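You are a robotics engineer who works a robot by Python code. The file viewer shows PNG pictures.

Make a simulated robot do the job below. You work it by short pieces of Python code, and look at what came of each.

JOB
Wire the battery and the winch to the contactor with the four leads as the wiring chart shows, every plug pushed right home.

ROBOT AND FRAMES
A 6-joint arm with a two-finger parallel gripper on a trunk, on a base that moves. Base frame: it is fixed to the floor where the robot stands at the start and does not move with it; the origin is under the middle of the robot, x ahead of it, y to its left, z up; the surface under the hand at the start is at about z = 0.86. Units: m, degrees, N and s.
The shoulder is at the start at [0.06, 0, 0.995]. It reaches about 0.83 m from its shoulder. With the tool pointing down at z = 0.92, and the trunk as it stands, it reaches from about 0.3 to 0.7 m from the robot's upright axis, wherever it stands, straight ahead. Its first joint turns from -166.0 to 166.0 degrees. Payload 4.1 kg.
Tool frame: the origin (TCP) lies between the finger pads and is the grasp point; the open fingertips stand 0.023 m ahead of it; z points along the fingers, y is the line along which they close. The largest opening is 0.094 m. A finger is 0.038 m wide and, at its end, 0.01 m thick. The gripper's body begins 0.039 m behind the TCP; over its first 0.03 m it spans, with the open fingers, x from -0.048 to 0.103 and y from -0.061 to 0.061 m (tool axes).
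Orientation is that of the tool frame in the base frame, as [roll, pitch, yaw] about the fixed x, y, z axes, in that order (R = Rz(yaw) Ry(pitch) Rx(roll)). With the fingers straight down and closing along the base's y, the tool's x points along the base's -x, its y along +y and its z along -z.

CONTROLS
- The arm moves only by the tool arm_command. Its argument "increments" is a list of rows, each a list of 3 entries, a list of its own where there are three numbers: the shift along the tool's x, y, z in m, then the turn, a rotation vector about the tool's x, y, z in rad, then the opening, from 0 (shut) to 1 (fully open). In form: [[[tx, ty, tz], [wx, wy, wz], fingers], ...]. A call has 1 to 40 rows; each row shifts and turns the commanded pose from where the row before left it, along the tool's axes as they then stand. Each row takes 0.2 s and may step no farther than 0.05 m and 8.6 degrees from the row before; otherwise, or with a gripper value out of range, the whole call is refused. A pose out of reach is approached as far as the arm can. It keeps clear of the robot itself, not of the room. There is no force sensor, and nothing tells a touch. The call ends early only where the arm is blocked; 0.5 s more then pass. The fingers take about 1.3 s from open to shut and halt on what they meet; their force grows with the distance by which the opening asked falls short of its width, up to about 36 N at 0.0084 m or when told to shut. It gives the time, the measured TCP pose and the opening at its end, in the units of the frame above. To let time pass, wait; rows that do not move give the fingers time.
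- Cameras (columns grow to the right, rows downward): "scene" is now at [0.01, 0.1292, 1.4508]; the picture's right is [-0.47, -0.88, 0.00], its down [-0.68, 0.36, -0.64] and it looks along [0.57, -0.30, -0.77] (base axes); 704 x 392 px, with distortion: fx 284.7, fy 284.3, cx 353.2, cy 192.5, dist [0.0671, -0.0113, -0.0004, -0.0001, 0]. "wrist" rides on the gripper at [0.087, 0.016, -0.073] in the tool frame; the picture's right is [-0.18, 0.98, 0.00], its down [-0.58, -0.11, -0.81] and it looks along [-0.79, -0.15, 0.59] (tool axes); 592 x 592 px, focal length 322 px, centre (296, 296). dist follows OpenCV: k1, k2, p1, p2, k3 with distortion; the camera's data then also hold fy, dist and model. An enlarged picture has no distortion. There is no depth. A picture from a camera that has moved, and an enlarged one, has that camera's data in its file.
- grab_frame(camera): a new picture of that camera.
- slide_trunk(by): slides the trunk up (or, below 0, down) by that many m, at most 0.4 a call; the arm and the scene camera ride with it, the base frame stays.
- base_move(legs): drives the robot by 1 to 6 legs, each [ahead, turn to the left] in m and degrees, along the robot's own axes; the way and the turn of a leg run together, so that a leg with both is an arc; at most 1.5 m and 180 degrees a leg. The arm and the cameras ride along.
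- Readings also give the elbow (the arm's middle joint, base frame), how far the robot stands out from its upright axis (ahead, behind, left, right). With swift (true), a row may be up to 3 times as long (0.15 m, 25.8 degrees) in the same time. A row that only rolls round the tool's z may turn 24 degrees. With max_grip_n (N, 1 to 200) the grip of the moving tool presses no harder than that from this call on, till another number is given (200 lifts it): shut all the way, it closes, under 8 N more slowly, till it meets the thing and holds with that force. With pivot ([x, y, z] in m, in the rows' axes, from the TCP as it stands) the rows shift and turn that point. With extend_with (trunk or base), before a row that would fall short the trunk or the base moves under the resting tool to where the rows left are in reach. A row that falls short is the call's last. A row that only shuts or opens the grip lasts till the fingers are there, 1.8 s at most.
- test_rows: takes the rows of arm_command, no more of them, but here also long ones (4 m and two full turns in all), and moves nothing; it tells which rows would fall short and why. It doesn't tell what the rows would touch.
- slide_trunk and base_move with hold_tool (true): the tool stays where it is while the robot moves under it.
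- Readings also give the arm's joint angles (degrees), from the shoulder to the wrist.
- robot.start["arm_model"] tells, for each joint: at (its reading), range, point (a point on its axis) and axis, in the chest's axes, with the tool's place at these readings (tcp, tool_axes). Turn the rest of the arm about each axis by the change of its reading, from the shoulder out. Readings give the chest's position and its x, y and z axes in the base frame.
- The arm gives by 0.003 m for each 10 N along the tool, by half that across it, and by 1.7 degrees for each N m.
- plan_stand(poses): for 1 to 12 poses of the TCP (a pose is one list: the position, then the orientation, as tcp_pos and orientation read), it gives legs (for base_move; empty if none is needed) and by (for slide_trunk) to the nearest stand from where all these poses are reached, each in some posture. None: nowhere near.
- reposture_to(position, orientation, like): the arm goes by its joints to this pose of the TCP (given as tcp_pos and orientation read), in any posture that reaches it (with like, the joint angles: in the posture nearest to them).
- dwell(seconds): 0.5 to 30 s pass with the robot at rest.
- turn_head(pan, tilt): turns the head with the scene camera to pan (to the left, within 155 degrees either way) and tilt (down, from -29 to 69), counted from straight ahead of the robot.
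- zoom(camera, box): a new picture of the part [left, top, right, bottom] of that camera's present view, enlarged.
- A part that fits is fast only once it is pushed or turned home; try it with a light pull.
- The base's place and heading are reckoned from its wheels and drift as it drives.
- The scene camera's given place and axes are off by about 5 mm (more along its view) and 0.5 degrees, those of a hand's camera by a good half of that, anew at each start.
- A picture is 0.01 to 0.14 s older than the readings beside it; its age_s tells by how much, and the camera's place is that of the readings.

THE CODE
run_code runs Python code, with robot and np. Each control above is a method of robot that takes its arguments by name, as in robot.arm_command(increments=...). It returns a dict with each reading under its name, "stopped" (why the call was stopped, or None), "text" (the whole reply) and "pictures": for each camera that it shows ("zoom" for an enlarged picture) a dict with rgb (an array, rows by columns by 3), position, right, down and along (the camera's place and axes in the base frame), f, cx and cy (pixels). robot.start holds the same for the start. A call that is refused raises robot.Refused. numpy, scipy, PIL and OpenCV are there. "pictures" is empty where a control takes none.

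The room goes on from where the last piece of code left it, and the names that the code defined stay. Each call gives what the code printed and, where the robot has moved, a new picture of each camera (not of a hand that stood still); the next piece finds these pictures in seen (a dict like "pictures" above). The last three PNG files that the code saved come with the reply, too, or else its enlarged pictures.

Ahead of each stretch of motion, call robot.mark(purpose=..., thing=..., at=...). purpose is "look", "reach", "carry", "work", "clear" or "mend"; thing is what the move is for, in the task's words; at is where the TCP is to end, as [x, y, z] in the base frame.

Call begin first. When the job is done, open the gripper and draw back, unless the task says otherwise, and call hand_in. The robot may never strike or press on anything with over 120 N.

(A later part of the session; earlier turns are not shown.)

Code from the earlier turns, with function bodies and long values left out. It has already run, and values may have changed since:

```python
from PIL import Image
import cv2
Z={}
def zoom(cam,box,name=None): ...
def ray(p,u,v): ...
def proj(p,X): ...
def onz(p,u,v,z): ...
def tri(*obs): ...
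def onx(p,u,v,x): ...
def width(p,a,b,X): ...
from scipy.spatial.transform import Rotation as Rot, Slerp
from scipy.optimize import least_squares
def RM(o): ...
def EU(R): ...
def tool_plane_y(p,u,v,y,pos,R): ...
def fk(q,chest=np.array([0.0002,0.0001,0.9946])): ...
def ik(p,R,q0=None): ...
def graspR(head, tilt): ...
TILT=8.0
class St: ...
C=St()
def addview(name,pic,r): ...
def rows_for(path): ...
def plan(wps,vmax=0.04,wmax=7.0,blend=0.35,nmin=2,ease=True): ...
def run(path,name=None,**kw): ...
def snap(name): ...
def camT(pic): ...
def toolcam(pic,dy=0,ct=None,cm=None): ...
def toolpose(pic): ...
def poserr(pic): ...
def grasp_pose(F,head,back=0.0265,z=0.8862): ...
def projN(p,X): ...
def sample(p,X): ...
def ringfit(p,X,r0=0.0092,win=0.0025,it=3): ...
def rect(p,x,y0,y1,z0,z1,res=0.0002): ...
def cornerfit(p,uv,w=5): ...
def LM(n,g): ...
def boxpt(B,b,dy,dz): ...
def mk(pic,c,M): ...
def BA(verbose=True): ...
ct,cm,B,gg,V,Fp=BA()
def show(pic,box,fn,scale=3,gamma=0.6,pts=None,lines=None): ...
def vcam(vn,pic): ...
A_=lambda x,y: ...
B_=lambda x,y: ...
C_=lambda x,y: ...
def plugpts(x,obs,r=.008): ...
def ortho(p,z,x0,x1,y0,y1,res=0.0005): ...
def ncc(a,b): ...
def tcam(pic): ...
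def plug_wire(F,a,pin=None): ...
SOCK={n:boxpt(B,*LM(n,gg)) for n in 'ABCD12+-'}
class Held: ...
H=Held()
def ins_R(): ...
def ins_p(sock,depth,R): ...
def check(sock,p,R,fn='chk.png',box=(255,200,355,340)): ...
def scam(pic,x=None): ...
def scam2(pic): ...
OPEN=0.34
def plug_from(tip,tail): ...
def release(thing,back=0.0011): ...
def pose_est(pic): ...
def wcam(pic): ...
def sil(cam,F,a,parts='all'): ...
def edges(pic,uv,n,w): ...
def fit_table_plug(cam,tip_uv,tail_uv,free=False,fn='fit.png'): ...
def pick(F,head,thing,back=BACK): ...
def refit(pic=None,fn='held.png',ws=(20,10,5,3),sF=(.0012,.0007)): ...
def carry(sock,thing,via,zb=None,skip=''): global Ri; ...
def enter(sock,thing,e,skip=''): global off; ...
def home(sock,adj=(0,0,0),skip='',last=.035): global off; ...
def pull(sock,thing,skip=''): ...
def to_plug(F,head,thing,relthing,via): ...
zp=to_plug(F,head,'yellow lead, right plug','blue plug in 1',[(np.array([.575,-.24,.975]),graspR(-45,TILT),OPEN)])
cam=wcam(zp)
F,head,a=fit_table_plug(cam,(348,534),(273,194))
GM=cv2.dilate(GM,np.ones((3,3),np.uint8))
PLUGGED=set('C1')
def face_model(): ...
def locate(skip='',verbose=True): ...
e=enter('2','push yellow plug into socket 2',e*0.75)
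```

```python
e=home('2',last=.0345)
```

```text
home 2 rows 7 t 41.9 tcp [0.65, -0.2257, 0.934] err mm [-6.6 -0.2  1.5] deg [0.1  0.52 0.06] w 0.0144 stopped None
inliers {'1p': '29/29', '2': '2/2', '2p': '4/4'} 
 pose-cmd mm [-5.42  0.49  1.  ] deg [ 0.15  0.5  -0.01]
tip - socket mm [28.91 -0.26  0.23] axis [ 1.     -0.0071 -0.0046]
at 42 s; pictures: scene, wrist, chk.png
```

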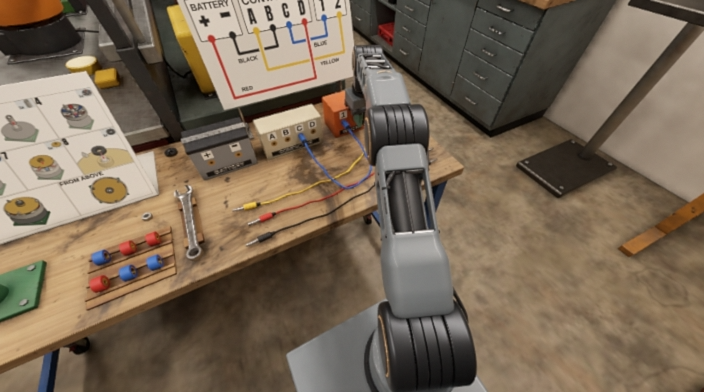

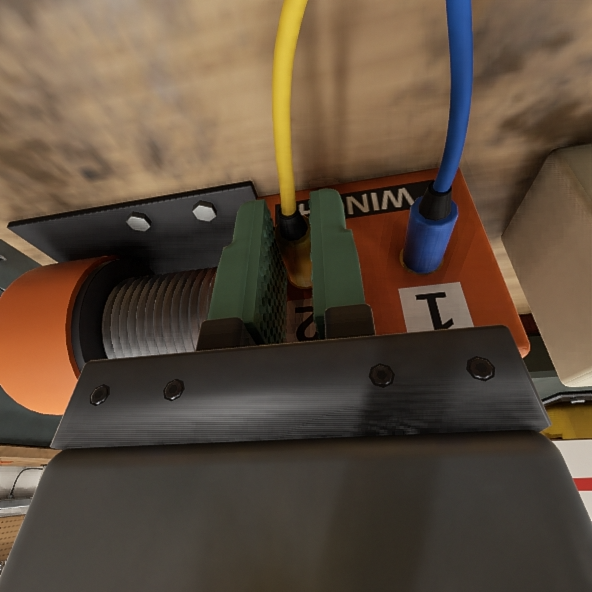

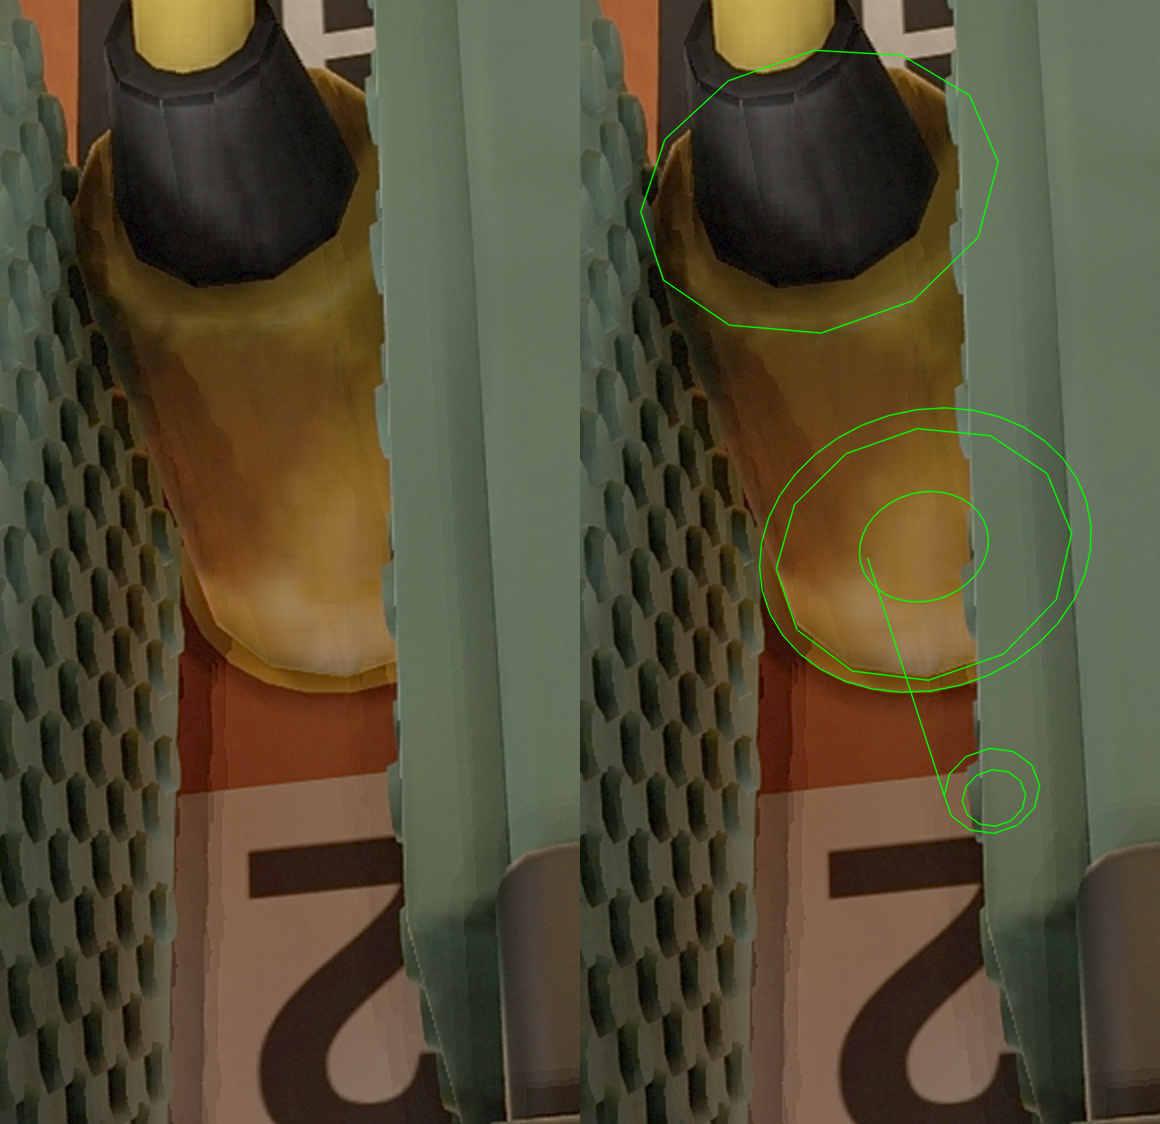

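```python
e=pull('2','light pull on yellow plug in 2')
z=zoom('scene',[215,180,305,255],'sL');Image.fromarray(z['rgb']).save('s.png')
```

```text
pull 2 rows 2 t 42.5 tcp [0.6499, -0.2255, 0.9336] err mm [-0.2  0.   1.1] deg [-0.2  -0.18 -0.08] w 0.0144 stopped None
inliers {'1p': '29/29', '2': '2/2', '2p': '4/4'} 
 pose-cmd mm [1.01 0.67 0.53] deg [-0.12 -0.17 -0.13]
tip - socket mm [29.07 -0.27  0.4 ] axis [ 0.9999 -0.0091  0.0071]
at 42 s; pictures: scene, wrist, chk.png, s.png
```

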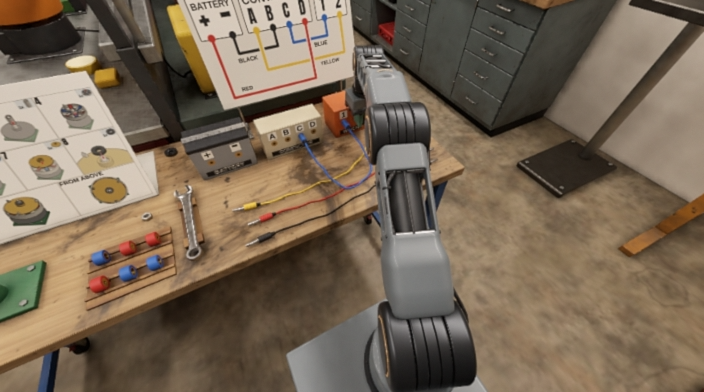

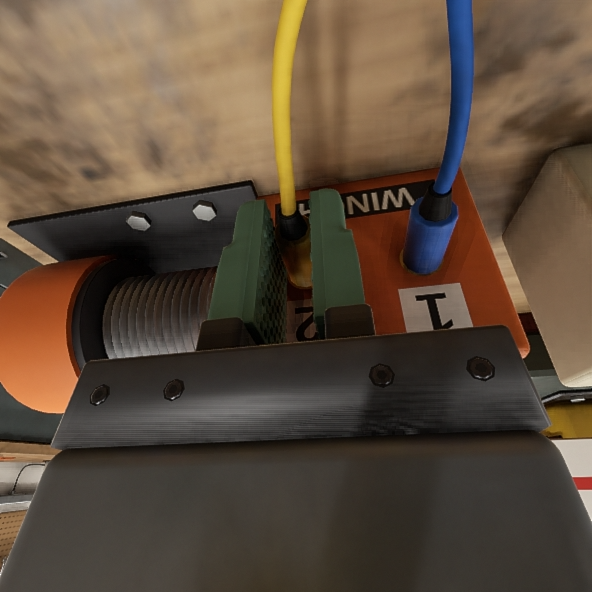

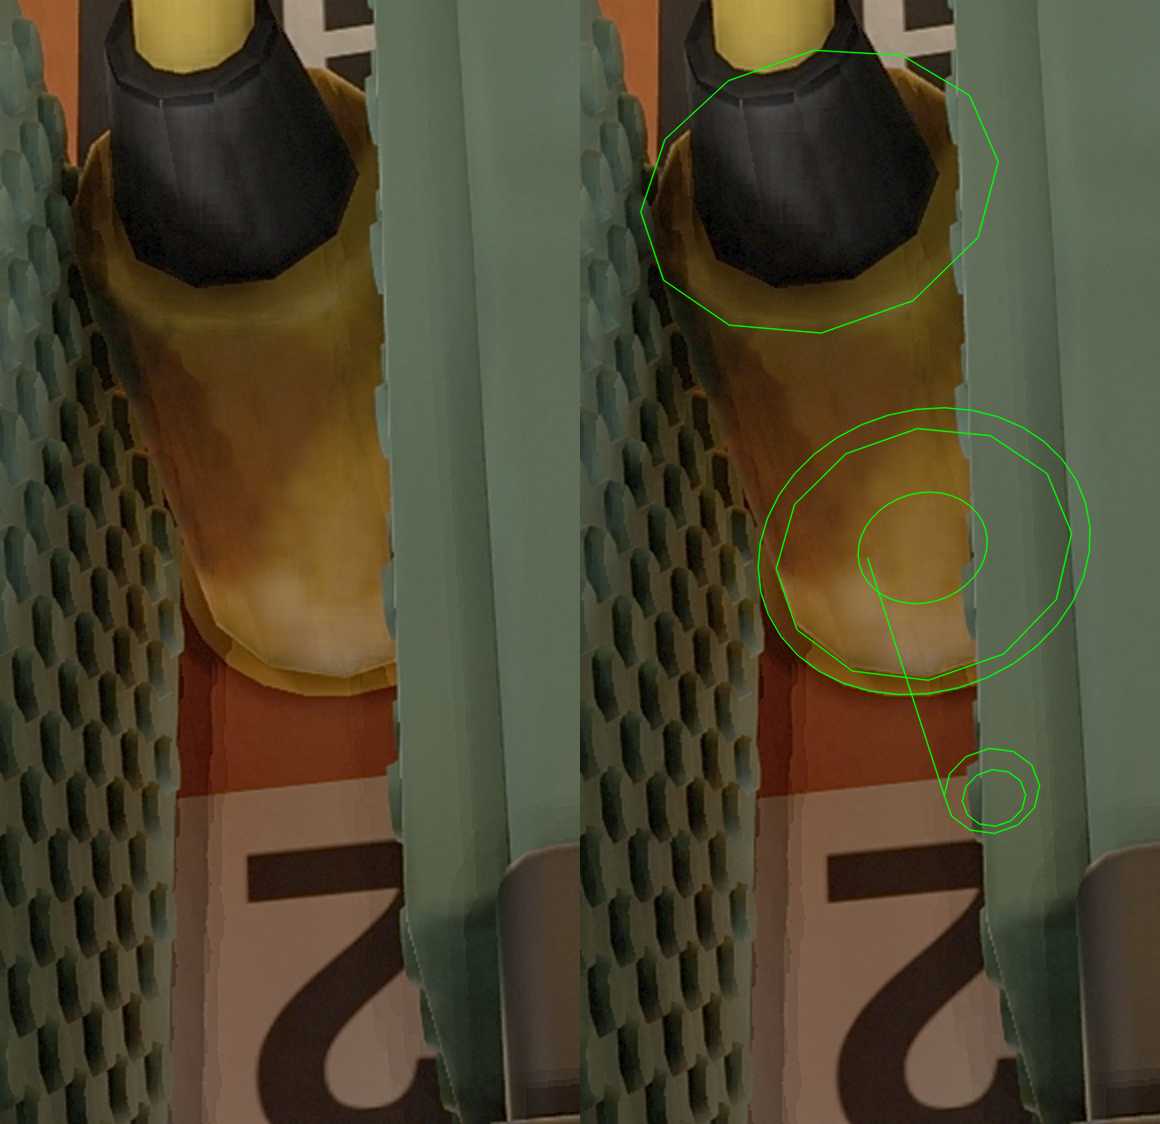

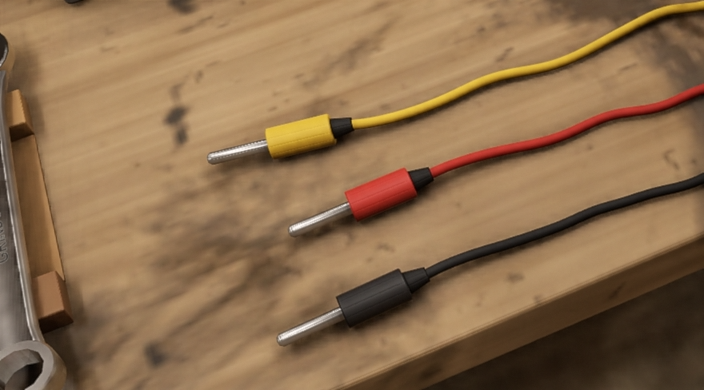

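```python
PLUGGED.add('2');BACK=0.028
s_=scam2(Z['sL']);F,head=plug_from(onz(s_,208,158,.867),onz(s_,352,124,.867));print(F,head)
zp=to_plug(F,head,'yellow lead, left plug','yellow plug in 2',[(np.array([.57,-.07,.99]),graspR(35,TILT),OPEN)])
```

```text
[0.5297 0.1803 0.867 ] 79.92217594953726
every row is in reach
open rows 2 t 43.3 tcp [0.6515, -0.2239, 0.9343] err mm [0.3 1.6 1.8] deg [-0.2  -0.18 -0.18] w 0.0275 stopped None
pre rows 15 t 46.8 tcp [0.5222, 0.1469, 0.9409] err mm [-1.3  1.7  1.2] deg [-0.33 -0.14 -0.05] w 0.0323 stopped None
at 47 s; pictures: scene, wrist, 156_zoom.png
```

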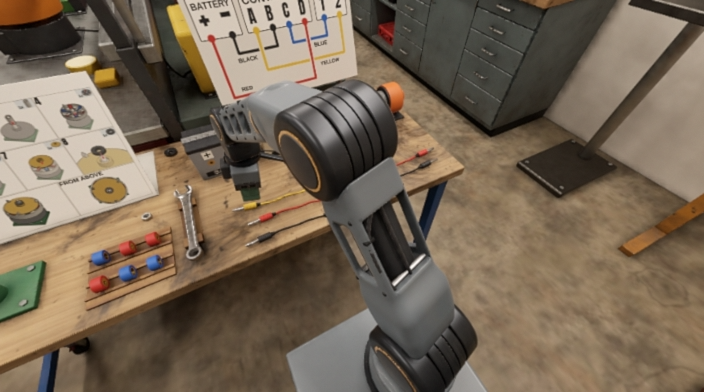

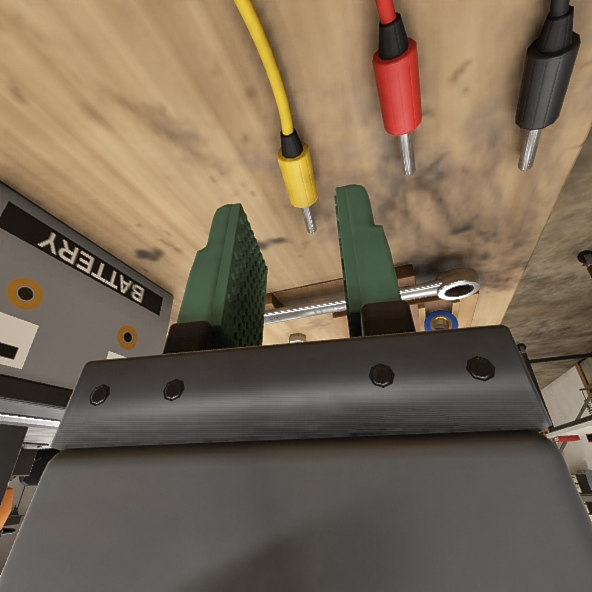

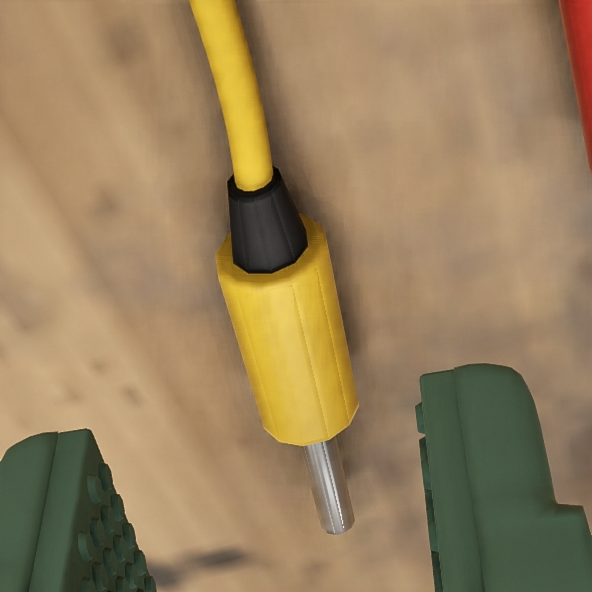

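```python
cam=wcam(zp);F0=F.copy()
fit_table_plug(cam,(338,525),(253,180),True,None)
F,head,a=fit_table_plug(cam,(338,525),(253,180),fn=None)
assert np.linalg.norm(F-F0)<.006
_=pick(F,head,'yellow lead, left plug',BACK)
```

```text
F [0.53   0.1802 0.8658] head 80.98 pitch 0.03 median res 0.43
F [0.5296 0.1789 0.867 ] head 80.96 pitch -0.0 median res 0.49
pick rows 6 t 48.8 tcp [0.5264, 0.1524, 0.8864] err mm [1.2 1.1 1.2] deg [-0.23 -0.16 -0.18] w 0.0143 stopped None
prior F [-0.0246  0.0007  0.0228] a [-0.9908  0.0034  0.1356]
held F [-0.0249 -0.0001  0.022 ] a [-0.9897  0.0071  0.1428] change [ 0.22  0.85 -0.07 -7.2   7.05] res 0.68
at 49 s; pictures: scene, wrist, held.png
```

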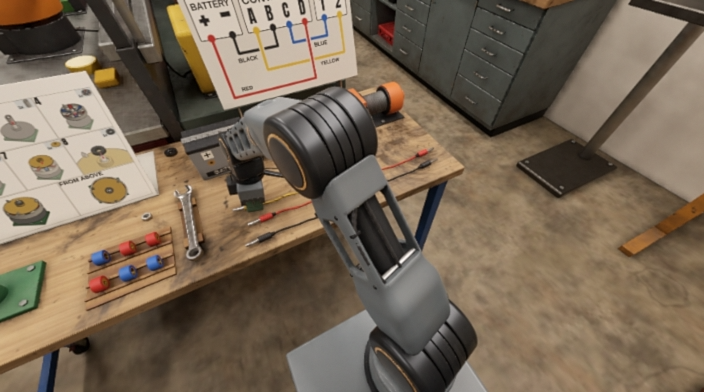

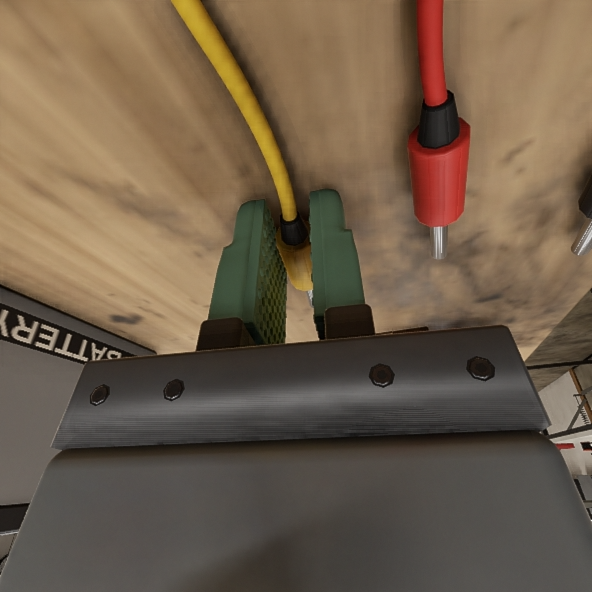

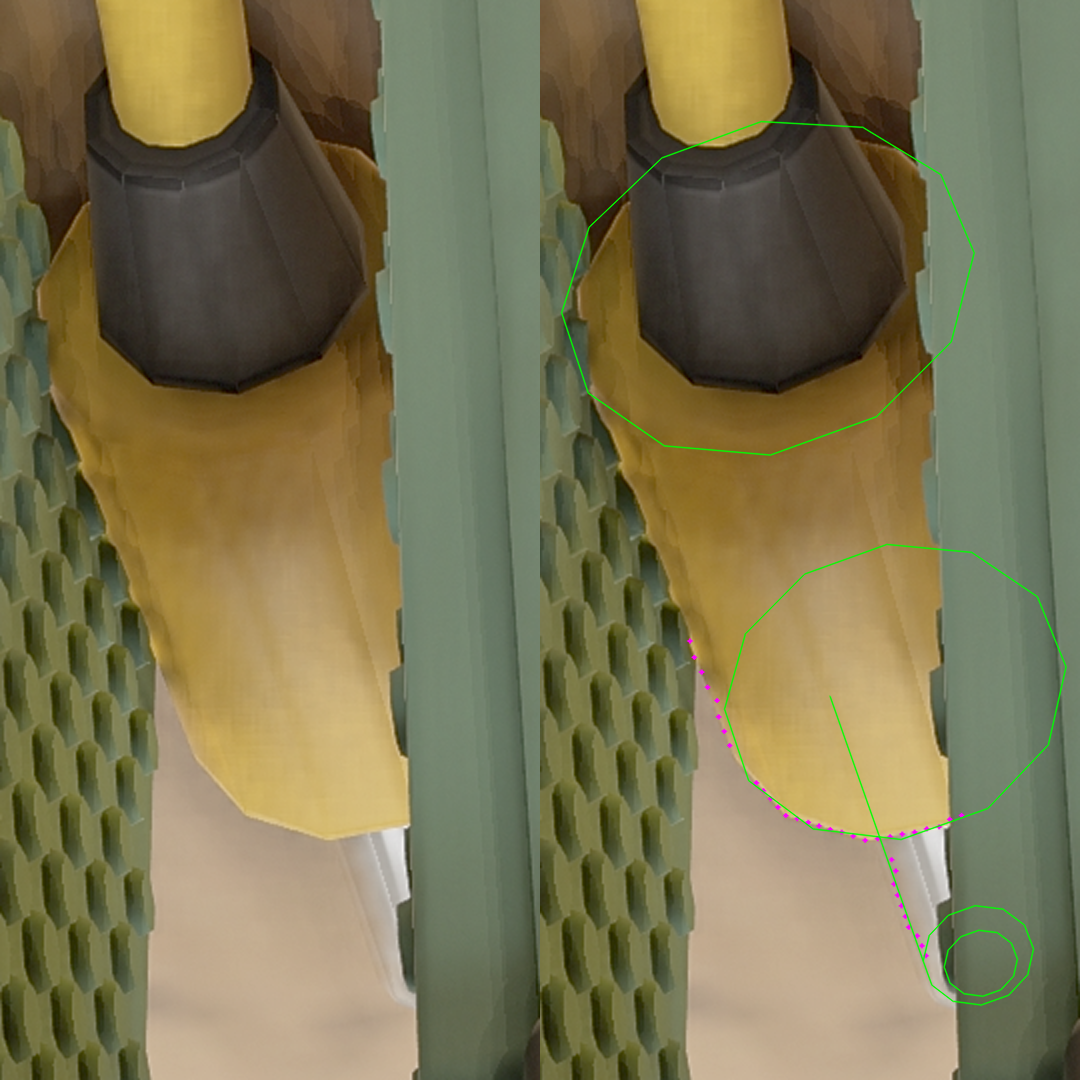

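```python
def refit(pic=None,fn='held.png',ws=(20,10,5,3),sF=(.0012,.0005)):
    pic=pic or zoom('wrist',[255,200,355,320]);cam=tcam(pic);cam['rgb']=pic['rgb']
    F0,a0=H.F.copy(),H.a.copy();nz=np.cross(a0,[0,1,0])
    mkp=lambda x:(F0+a0*x[0]+nz*x[1]+np.array([0,x[2],0]),a0)
    x=np.zeros(3)
    for w in ws:
        uv,n,tag=sil(cam,*mkp(x),'held');tag=np.array(tag);E=edges(pic,uv,n,min(w,5));fr=tag=='front'
        E[fr]=edges(pic,uv[fr],n[fr],w);wt=np.where(tag=='pin',0,1)
        f=lambda x:np.r_[wt*((sil(cam,*mkp(x),'held')[0]-E)*n).sum(1)/2.5,x/[sF[0],sF[1],.00015]]
        s=least_squares(f,x,loss='soft_l1',x_scale=.001);x=s.x
    H.F,H.a=mkp(x);print('held F',H.F,'a',H.a,'change',(x*1000).round(2))
    if fn: Image.fromarray(np.hstack([show(pic,[130,30,400,570],None,2),show(pic,[130,30,400,570],None,2,lines=[projN(cam,L) for L in plug_wire(H.F,H.a)],pts=E)])).save(fn)
    return pic
H.F=np.array([-0.0246,0,0.0228]);H.a=np.array([-0.9908,0,0.1356]);H.a/=np.linalg.norm(H.a)
_=refit(fn=None)
e=carry('A','yellow plug to contactor socket A',[(C.p+[.002,-.008,.04],graspR(73,TILT),0),(np.array([.56,.085,.938]),graspR(25,TILT),0)])
```

```text
held F [-0.025  -0.0001  0.0219] a [-0.9908  0.      0.1356] change [ 0.27  0.91 -0.12]
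every row is in reach
pre A rows 15 t 52.3 tcp [0.612, 0.0446, 0.9325] err mm [ 1.  -0.7  0.4] deg [ 0.    0.09 -0.03] w 0.0143 stopped None
held F [-0.0251 -0.0001  0.022 ] a [-0.9908  0.      0.1356] change [ 0.09 -0.07  0.06]
inliers {'-': '60/60', '-p': '31/31', 'A': '19/19', 'Ap': '5/5', 'Cp': '11/11', 'D': '60/60', 'Dp': '13/13'} 
 pose-cmd mm [ 0.96 -0.64  0.68] deg [ 0.05  0.17 -0.04]
tip - socket mm [-9.   -0.58  0.44] axis [ 1.     -0.0038 -0.003 ]
at 52 s; pictures: scene, wrist, chk.png
```

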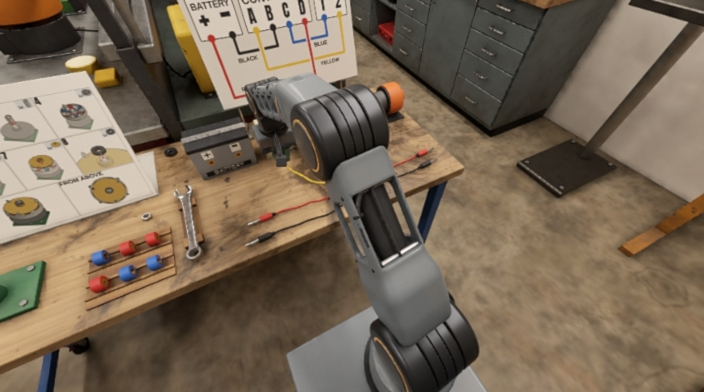

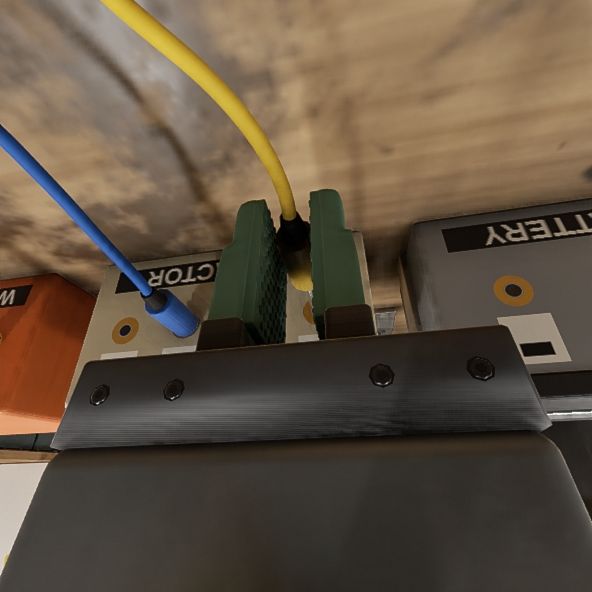

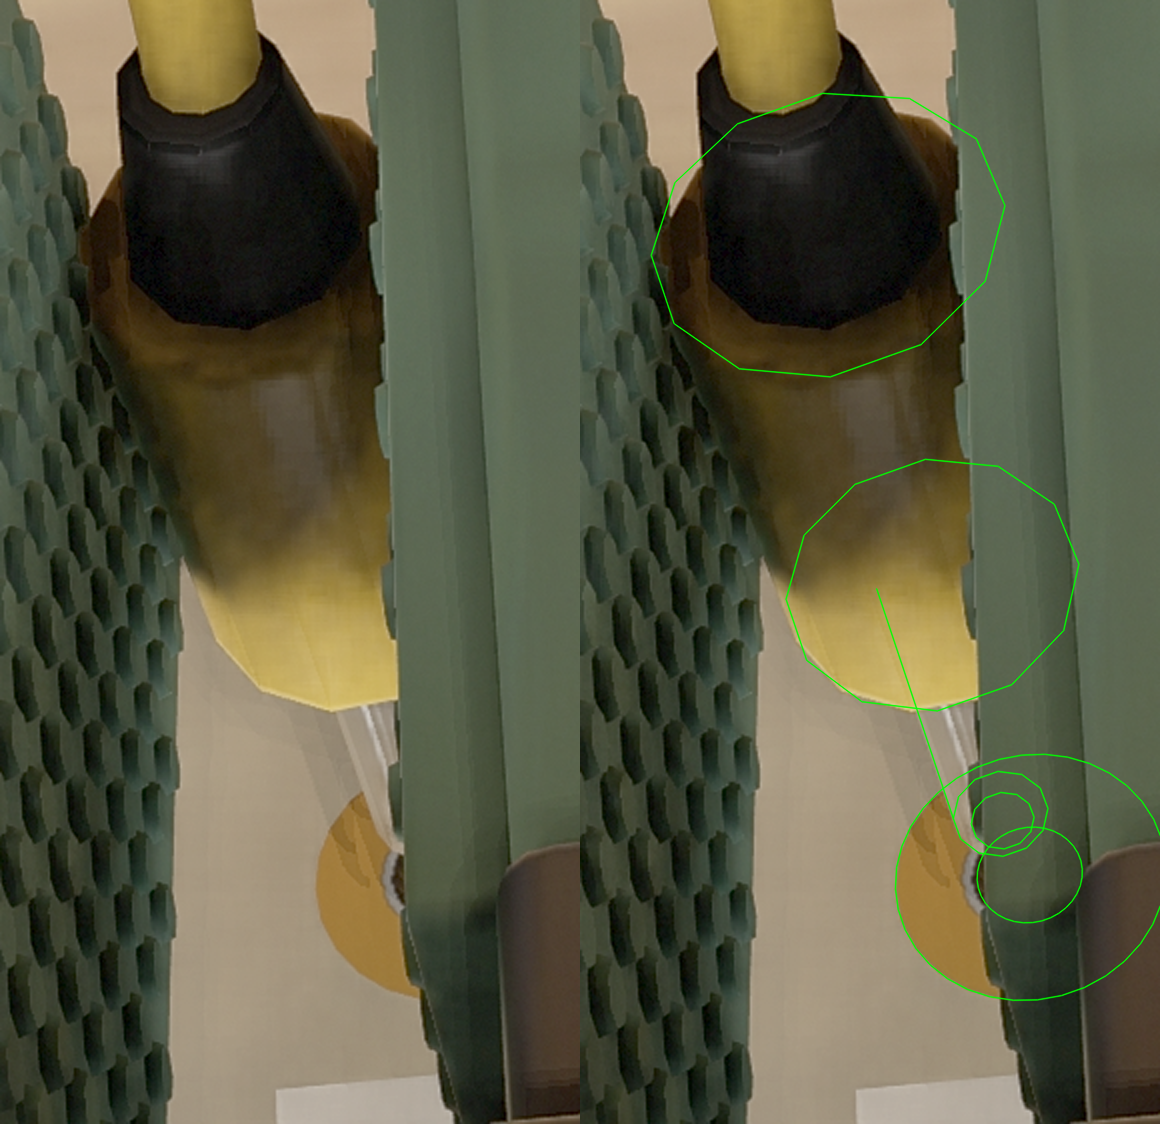

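```python
e=enter('A','push yellow plug into socket A',e*0.75)
```

```text
enter A rows 5 t 53.5 tcp [0.6269, 0.0444, 0.9332] err mm [-0.  -1.2  1.4] deg [ 0.    0.09 -0.03] w 0.0143 stopped None
inliers {'-': '60/60', '-p': '42/42', 'A': '20/20', 'Ap': '9/9', 'Cp': '19/19', 'D': '60/60', 'Dp': '27/27'} 
 pose-cmd mm [ 0.91 -0.37  0.72] deg [ 0.    0.19 -0.06]
tip - socket mm [6.85 0.05 0.13] axis [ 1.     -0.0041 -0.0033]
at 54 s; pictures: scene, wrist, chk.png
```

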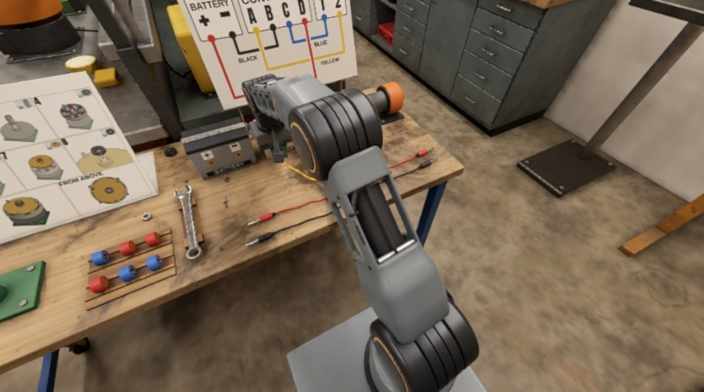

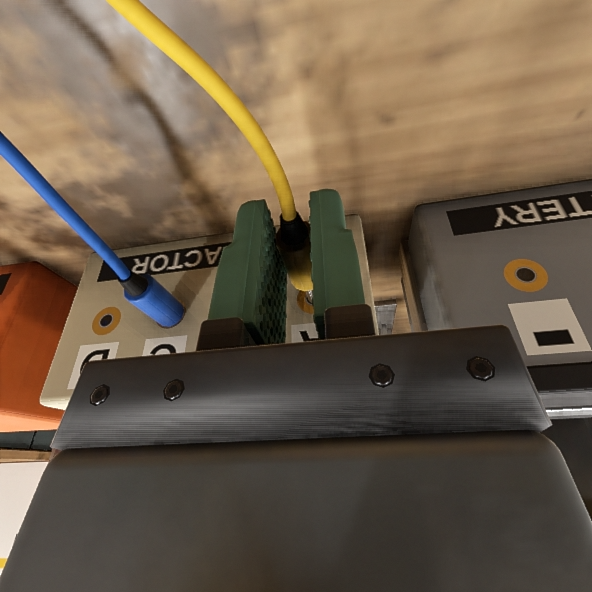

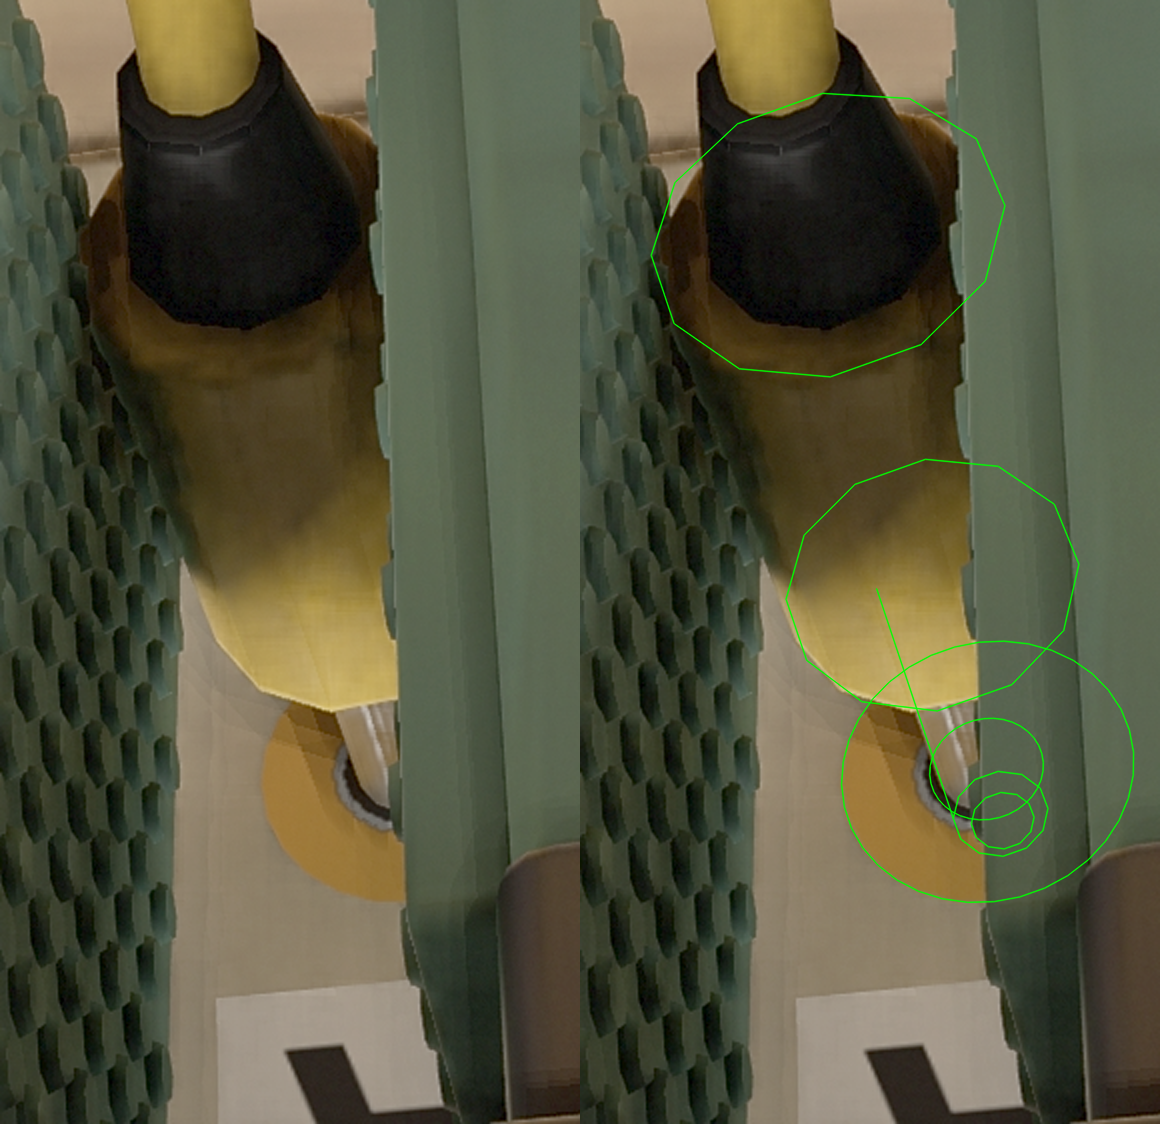

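```python
e=home('A',last=.0345)
```

```text
home A rows 7 t 55.1 tcp [0.6501, 0.0451, 0.9324] err mm [-5.3 -0.5  0.6] deg [-0.1   0.89 -0.14] w 0.0143 stopped None
inliers {'-': '60/60', '-p': '26/26', 'A': '9/9', 'Ap': '4/4', 'B': '10/10', 'Bp': '9/9', 'Cp': '27/27', 'D': '60/60', 'Dp': '44/44'} 
 pose-cmd mm [-5.54 -0.28  1.32] deg [-0.07  0.89 -0.11]
tip - socket mm [28.67 -0.02  0.03] axis [ 0.9999 -0.005  -0.0155]
at 55 s; pictures: scene, wrist, chk.png
```

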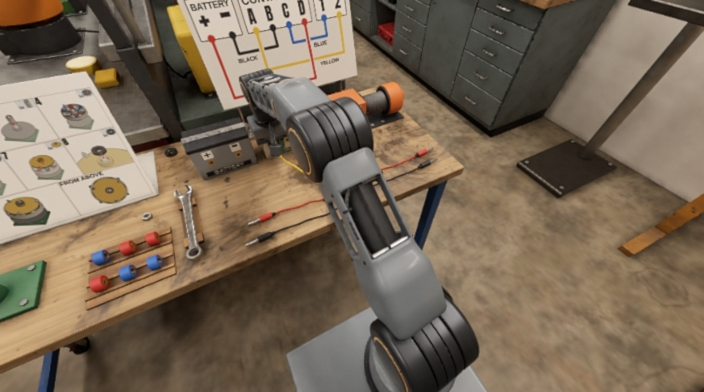

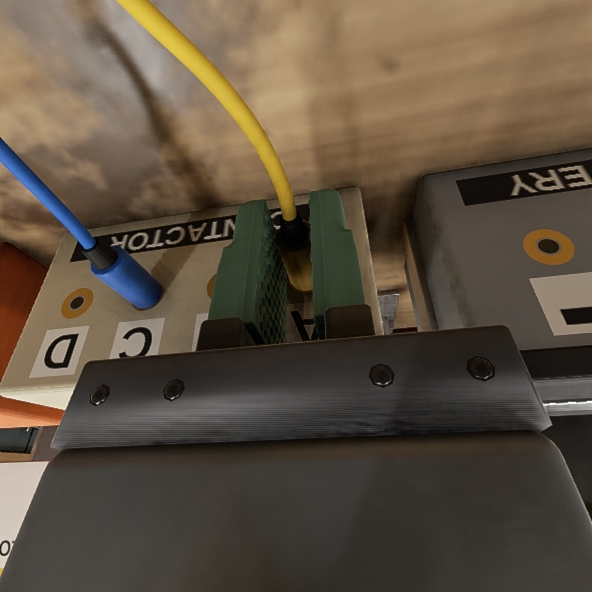

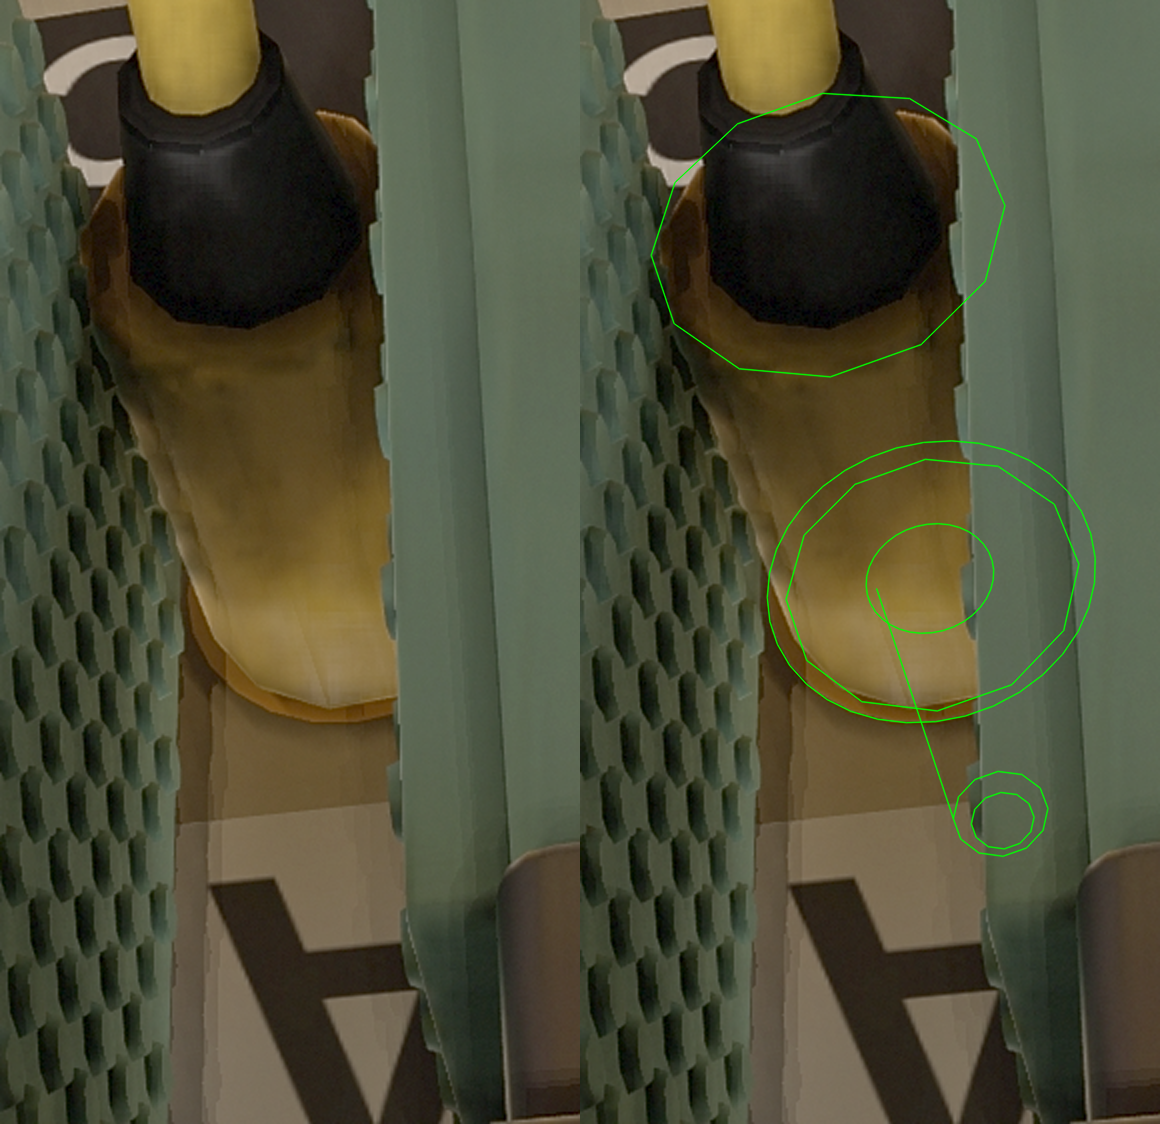

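```python
e=pull('A','light pull on yellow plug in A')
z=zoom('scene',[350,105,460,185],'sR');Image.fromarray(z['rgb']).save('s.png')
```

```text
pull A rows 2 t 55.8 tcp [0.6499, 0.045, 0.9319] err mm [ 1.  -0.6  0.1] deg [ 0.    0.09 -0.13] w 0.0143 stopped None
inliers {'-': '60/60', '-p': '26/26', 'A': '10/11', 'Ap': '4/4', 'B': '10/10', 'Bp': '9/9', 'Cp': '27/27', 'D': '60/60', 'Dp': '44/44'} 
 pose-cmd mm [ 0.76 -0.36  0.83] deg [-0.03  0.25 -0.06]
tip - socket mm [28.68 -0.01  0.18] axis [ 1.     -0.0041 -0.0044]
at 56 s; pictures: scene, wrist, chk.png, s.png
```

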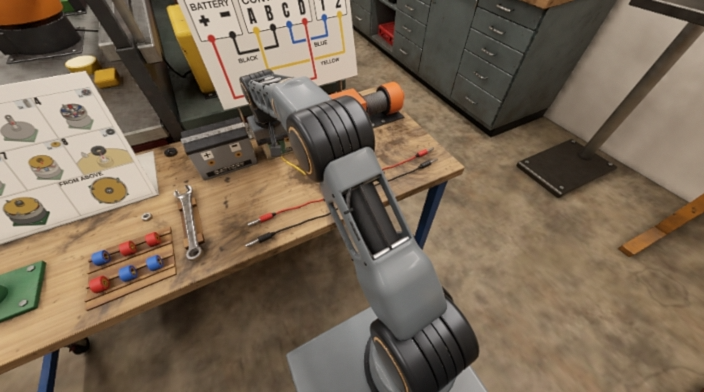

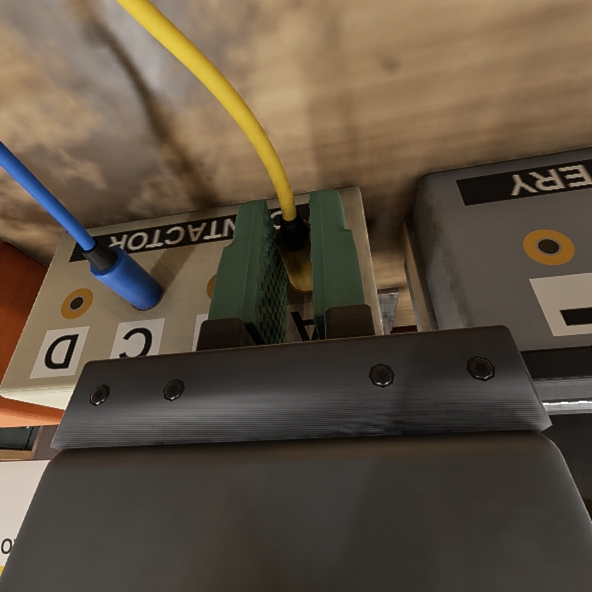

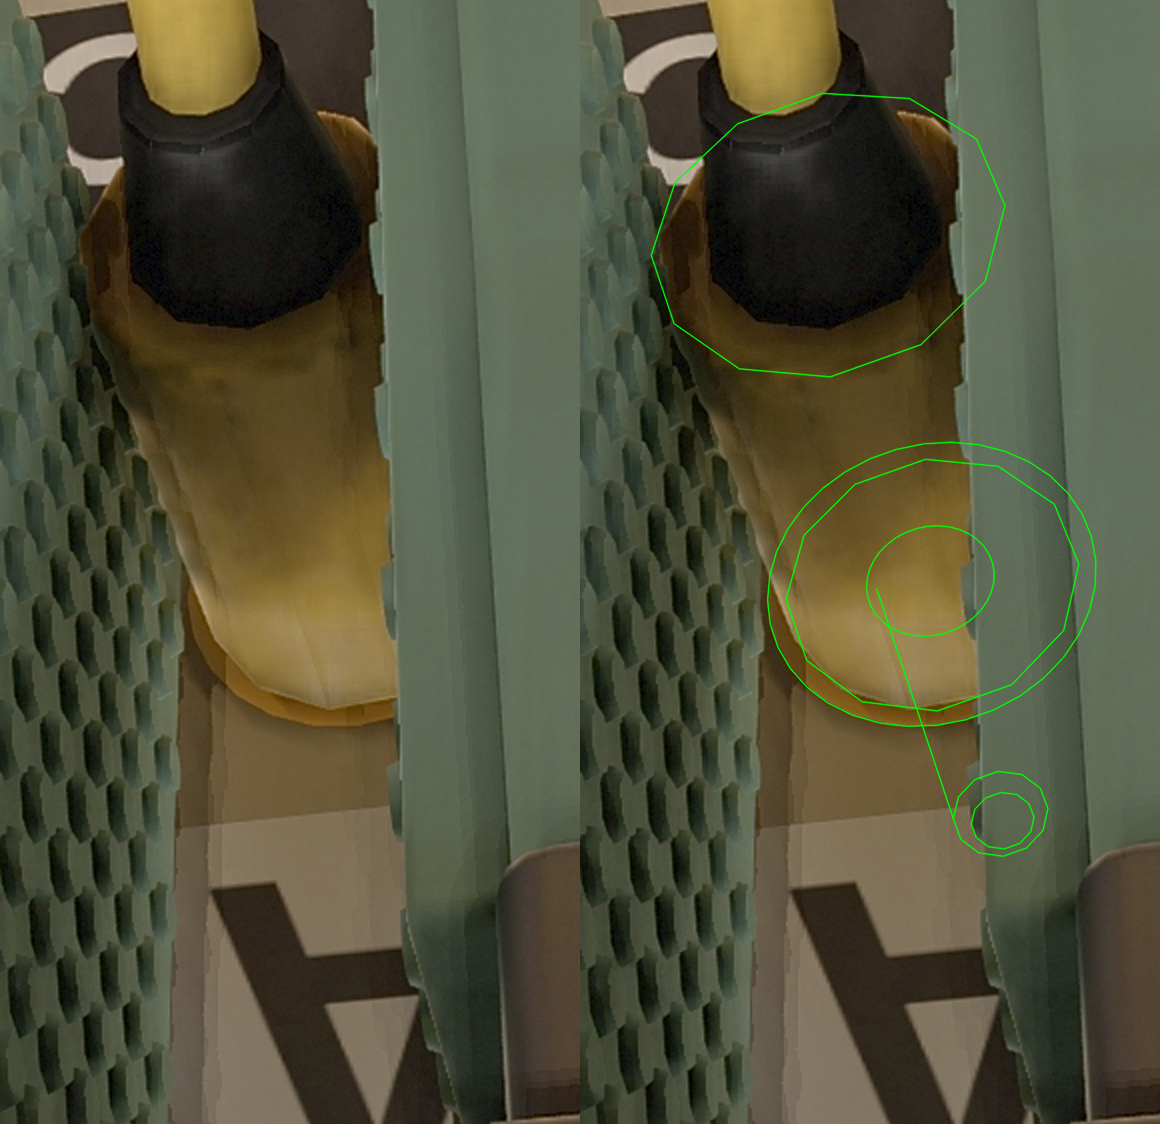

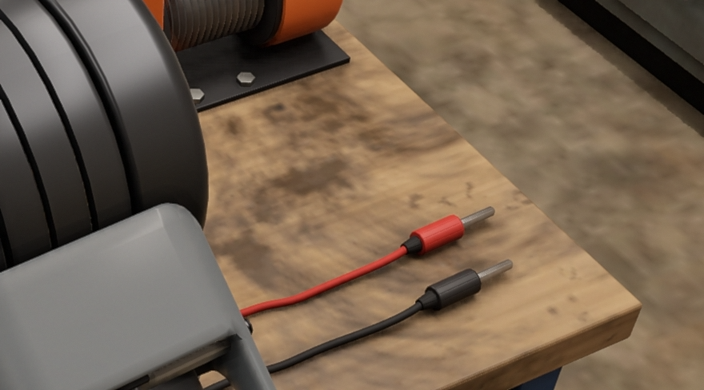

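```python
PLUGGED.add('A')
s_=scam2(Z['sR']);F,head=plug_from(onz(s_,494,211,.867),onz(s_,404,249,.867));print(F,head)
zp=to_plug(F,head,'red lead, right plug','yellow plug in A',[(np.array([.555,-.12,.99]),graspR(-38,TILT),OPEN)])
z=zoom('scene',[235,110,415,240],'sM');Image.fromarray(z['rgb']).save('s.png');Image.fromarray(zp['rgb']).save('p.png')
```

```text
[ 0.4861 -0.3574  0.867 ] -88.08974355189842
every row is in reach
open rows 2 t 56.6 tcp [0.6499, 0.0463, 0.9334] err mm [-0.1  0.7  1.6] deg [ 0.    0.09 -0.23] w 0.0274 stopped None
pre rows 16 t 60.3 tcp [0.4857, -0.3215, 0.9405] err mm [0.8 0.2 0.8] deg [-0.    0.1  -0.12] w 0.0315 stopped None
at 60 s; pictures: scene, wrist, s.png, p.png
```

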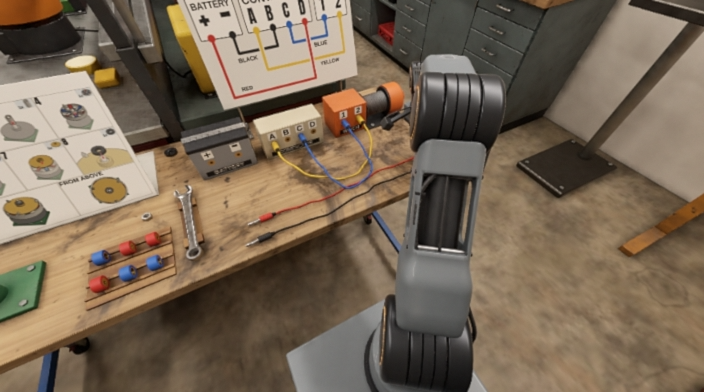

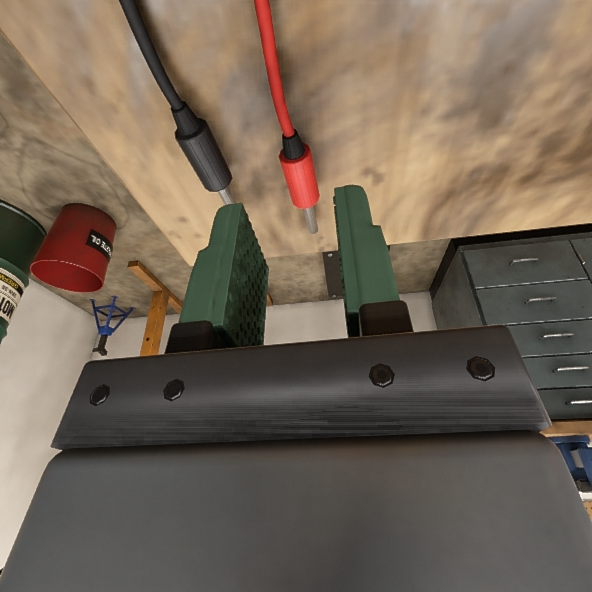

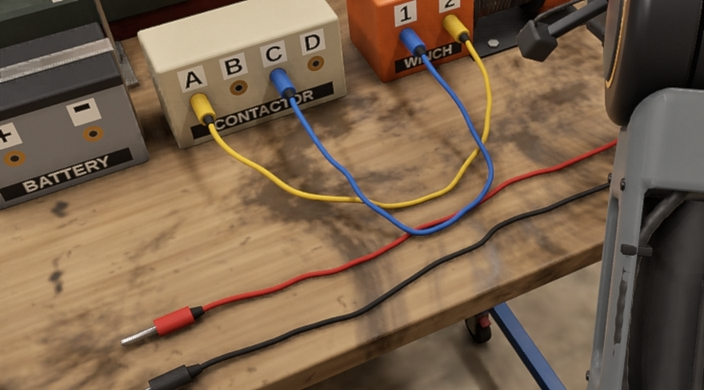

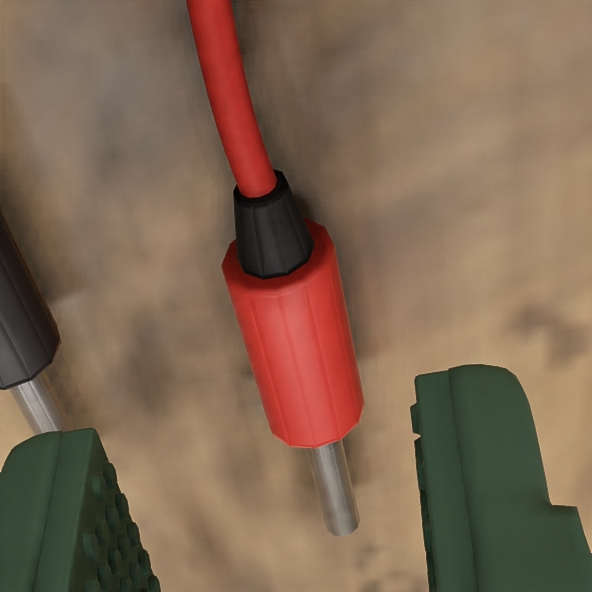

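```python
cam=wcam(zp);F0=F.copy()
fit_table_plug(cam,(343,526),(259,186),True,None)
F,head,a=fit_table_plug(cam,(343,526),(259,186),fn=None)
assert np.linalg.norm(F-F0)<.006
s_=scam2(Z['sM']);print('blue apex',onz(s_,425,232,.868),'red',onz(s_,425,225,.862),'black',onz(s_,440,260,.862))
_=pick(F,head,'red lead, right plug',BACK)
```

```text
F [ 0.4862 -0.3583  0.8649] head -87.16 pitch 0.56 median res 0.67
F [ 0.4864 -0.356   0.867 ] head -87.31 pitch 0.0 median res 0.81
blue apex [ 0.4649 -0.0882  0.868 ] red [ 0.4771 -0.0943  0.862 ] black [ 0.4343 -0.0874  0.862 ]
pick rows 6 t 62.4 tcp [0.485, -0.3268, 0.8879] err mm [-0.1  1.3  2.7] deg [ 0.11 -0.19  0.14] w 0.0143 stopped None
prior F [-0.0256 -0.0001  0.0237] a [-0.9903 -0.0005  0.1386]
held F [-0.0242  0.      0.0241] a [-0.9903  0.      0.1386] change [-1.32 -0.55  0.05]
at 62 s; pictures: scene, wrist, held.png
```

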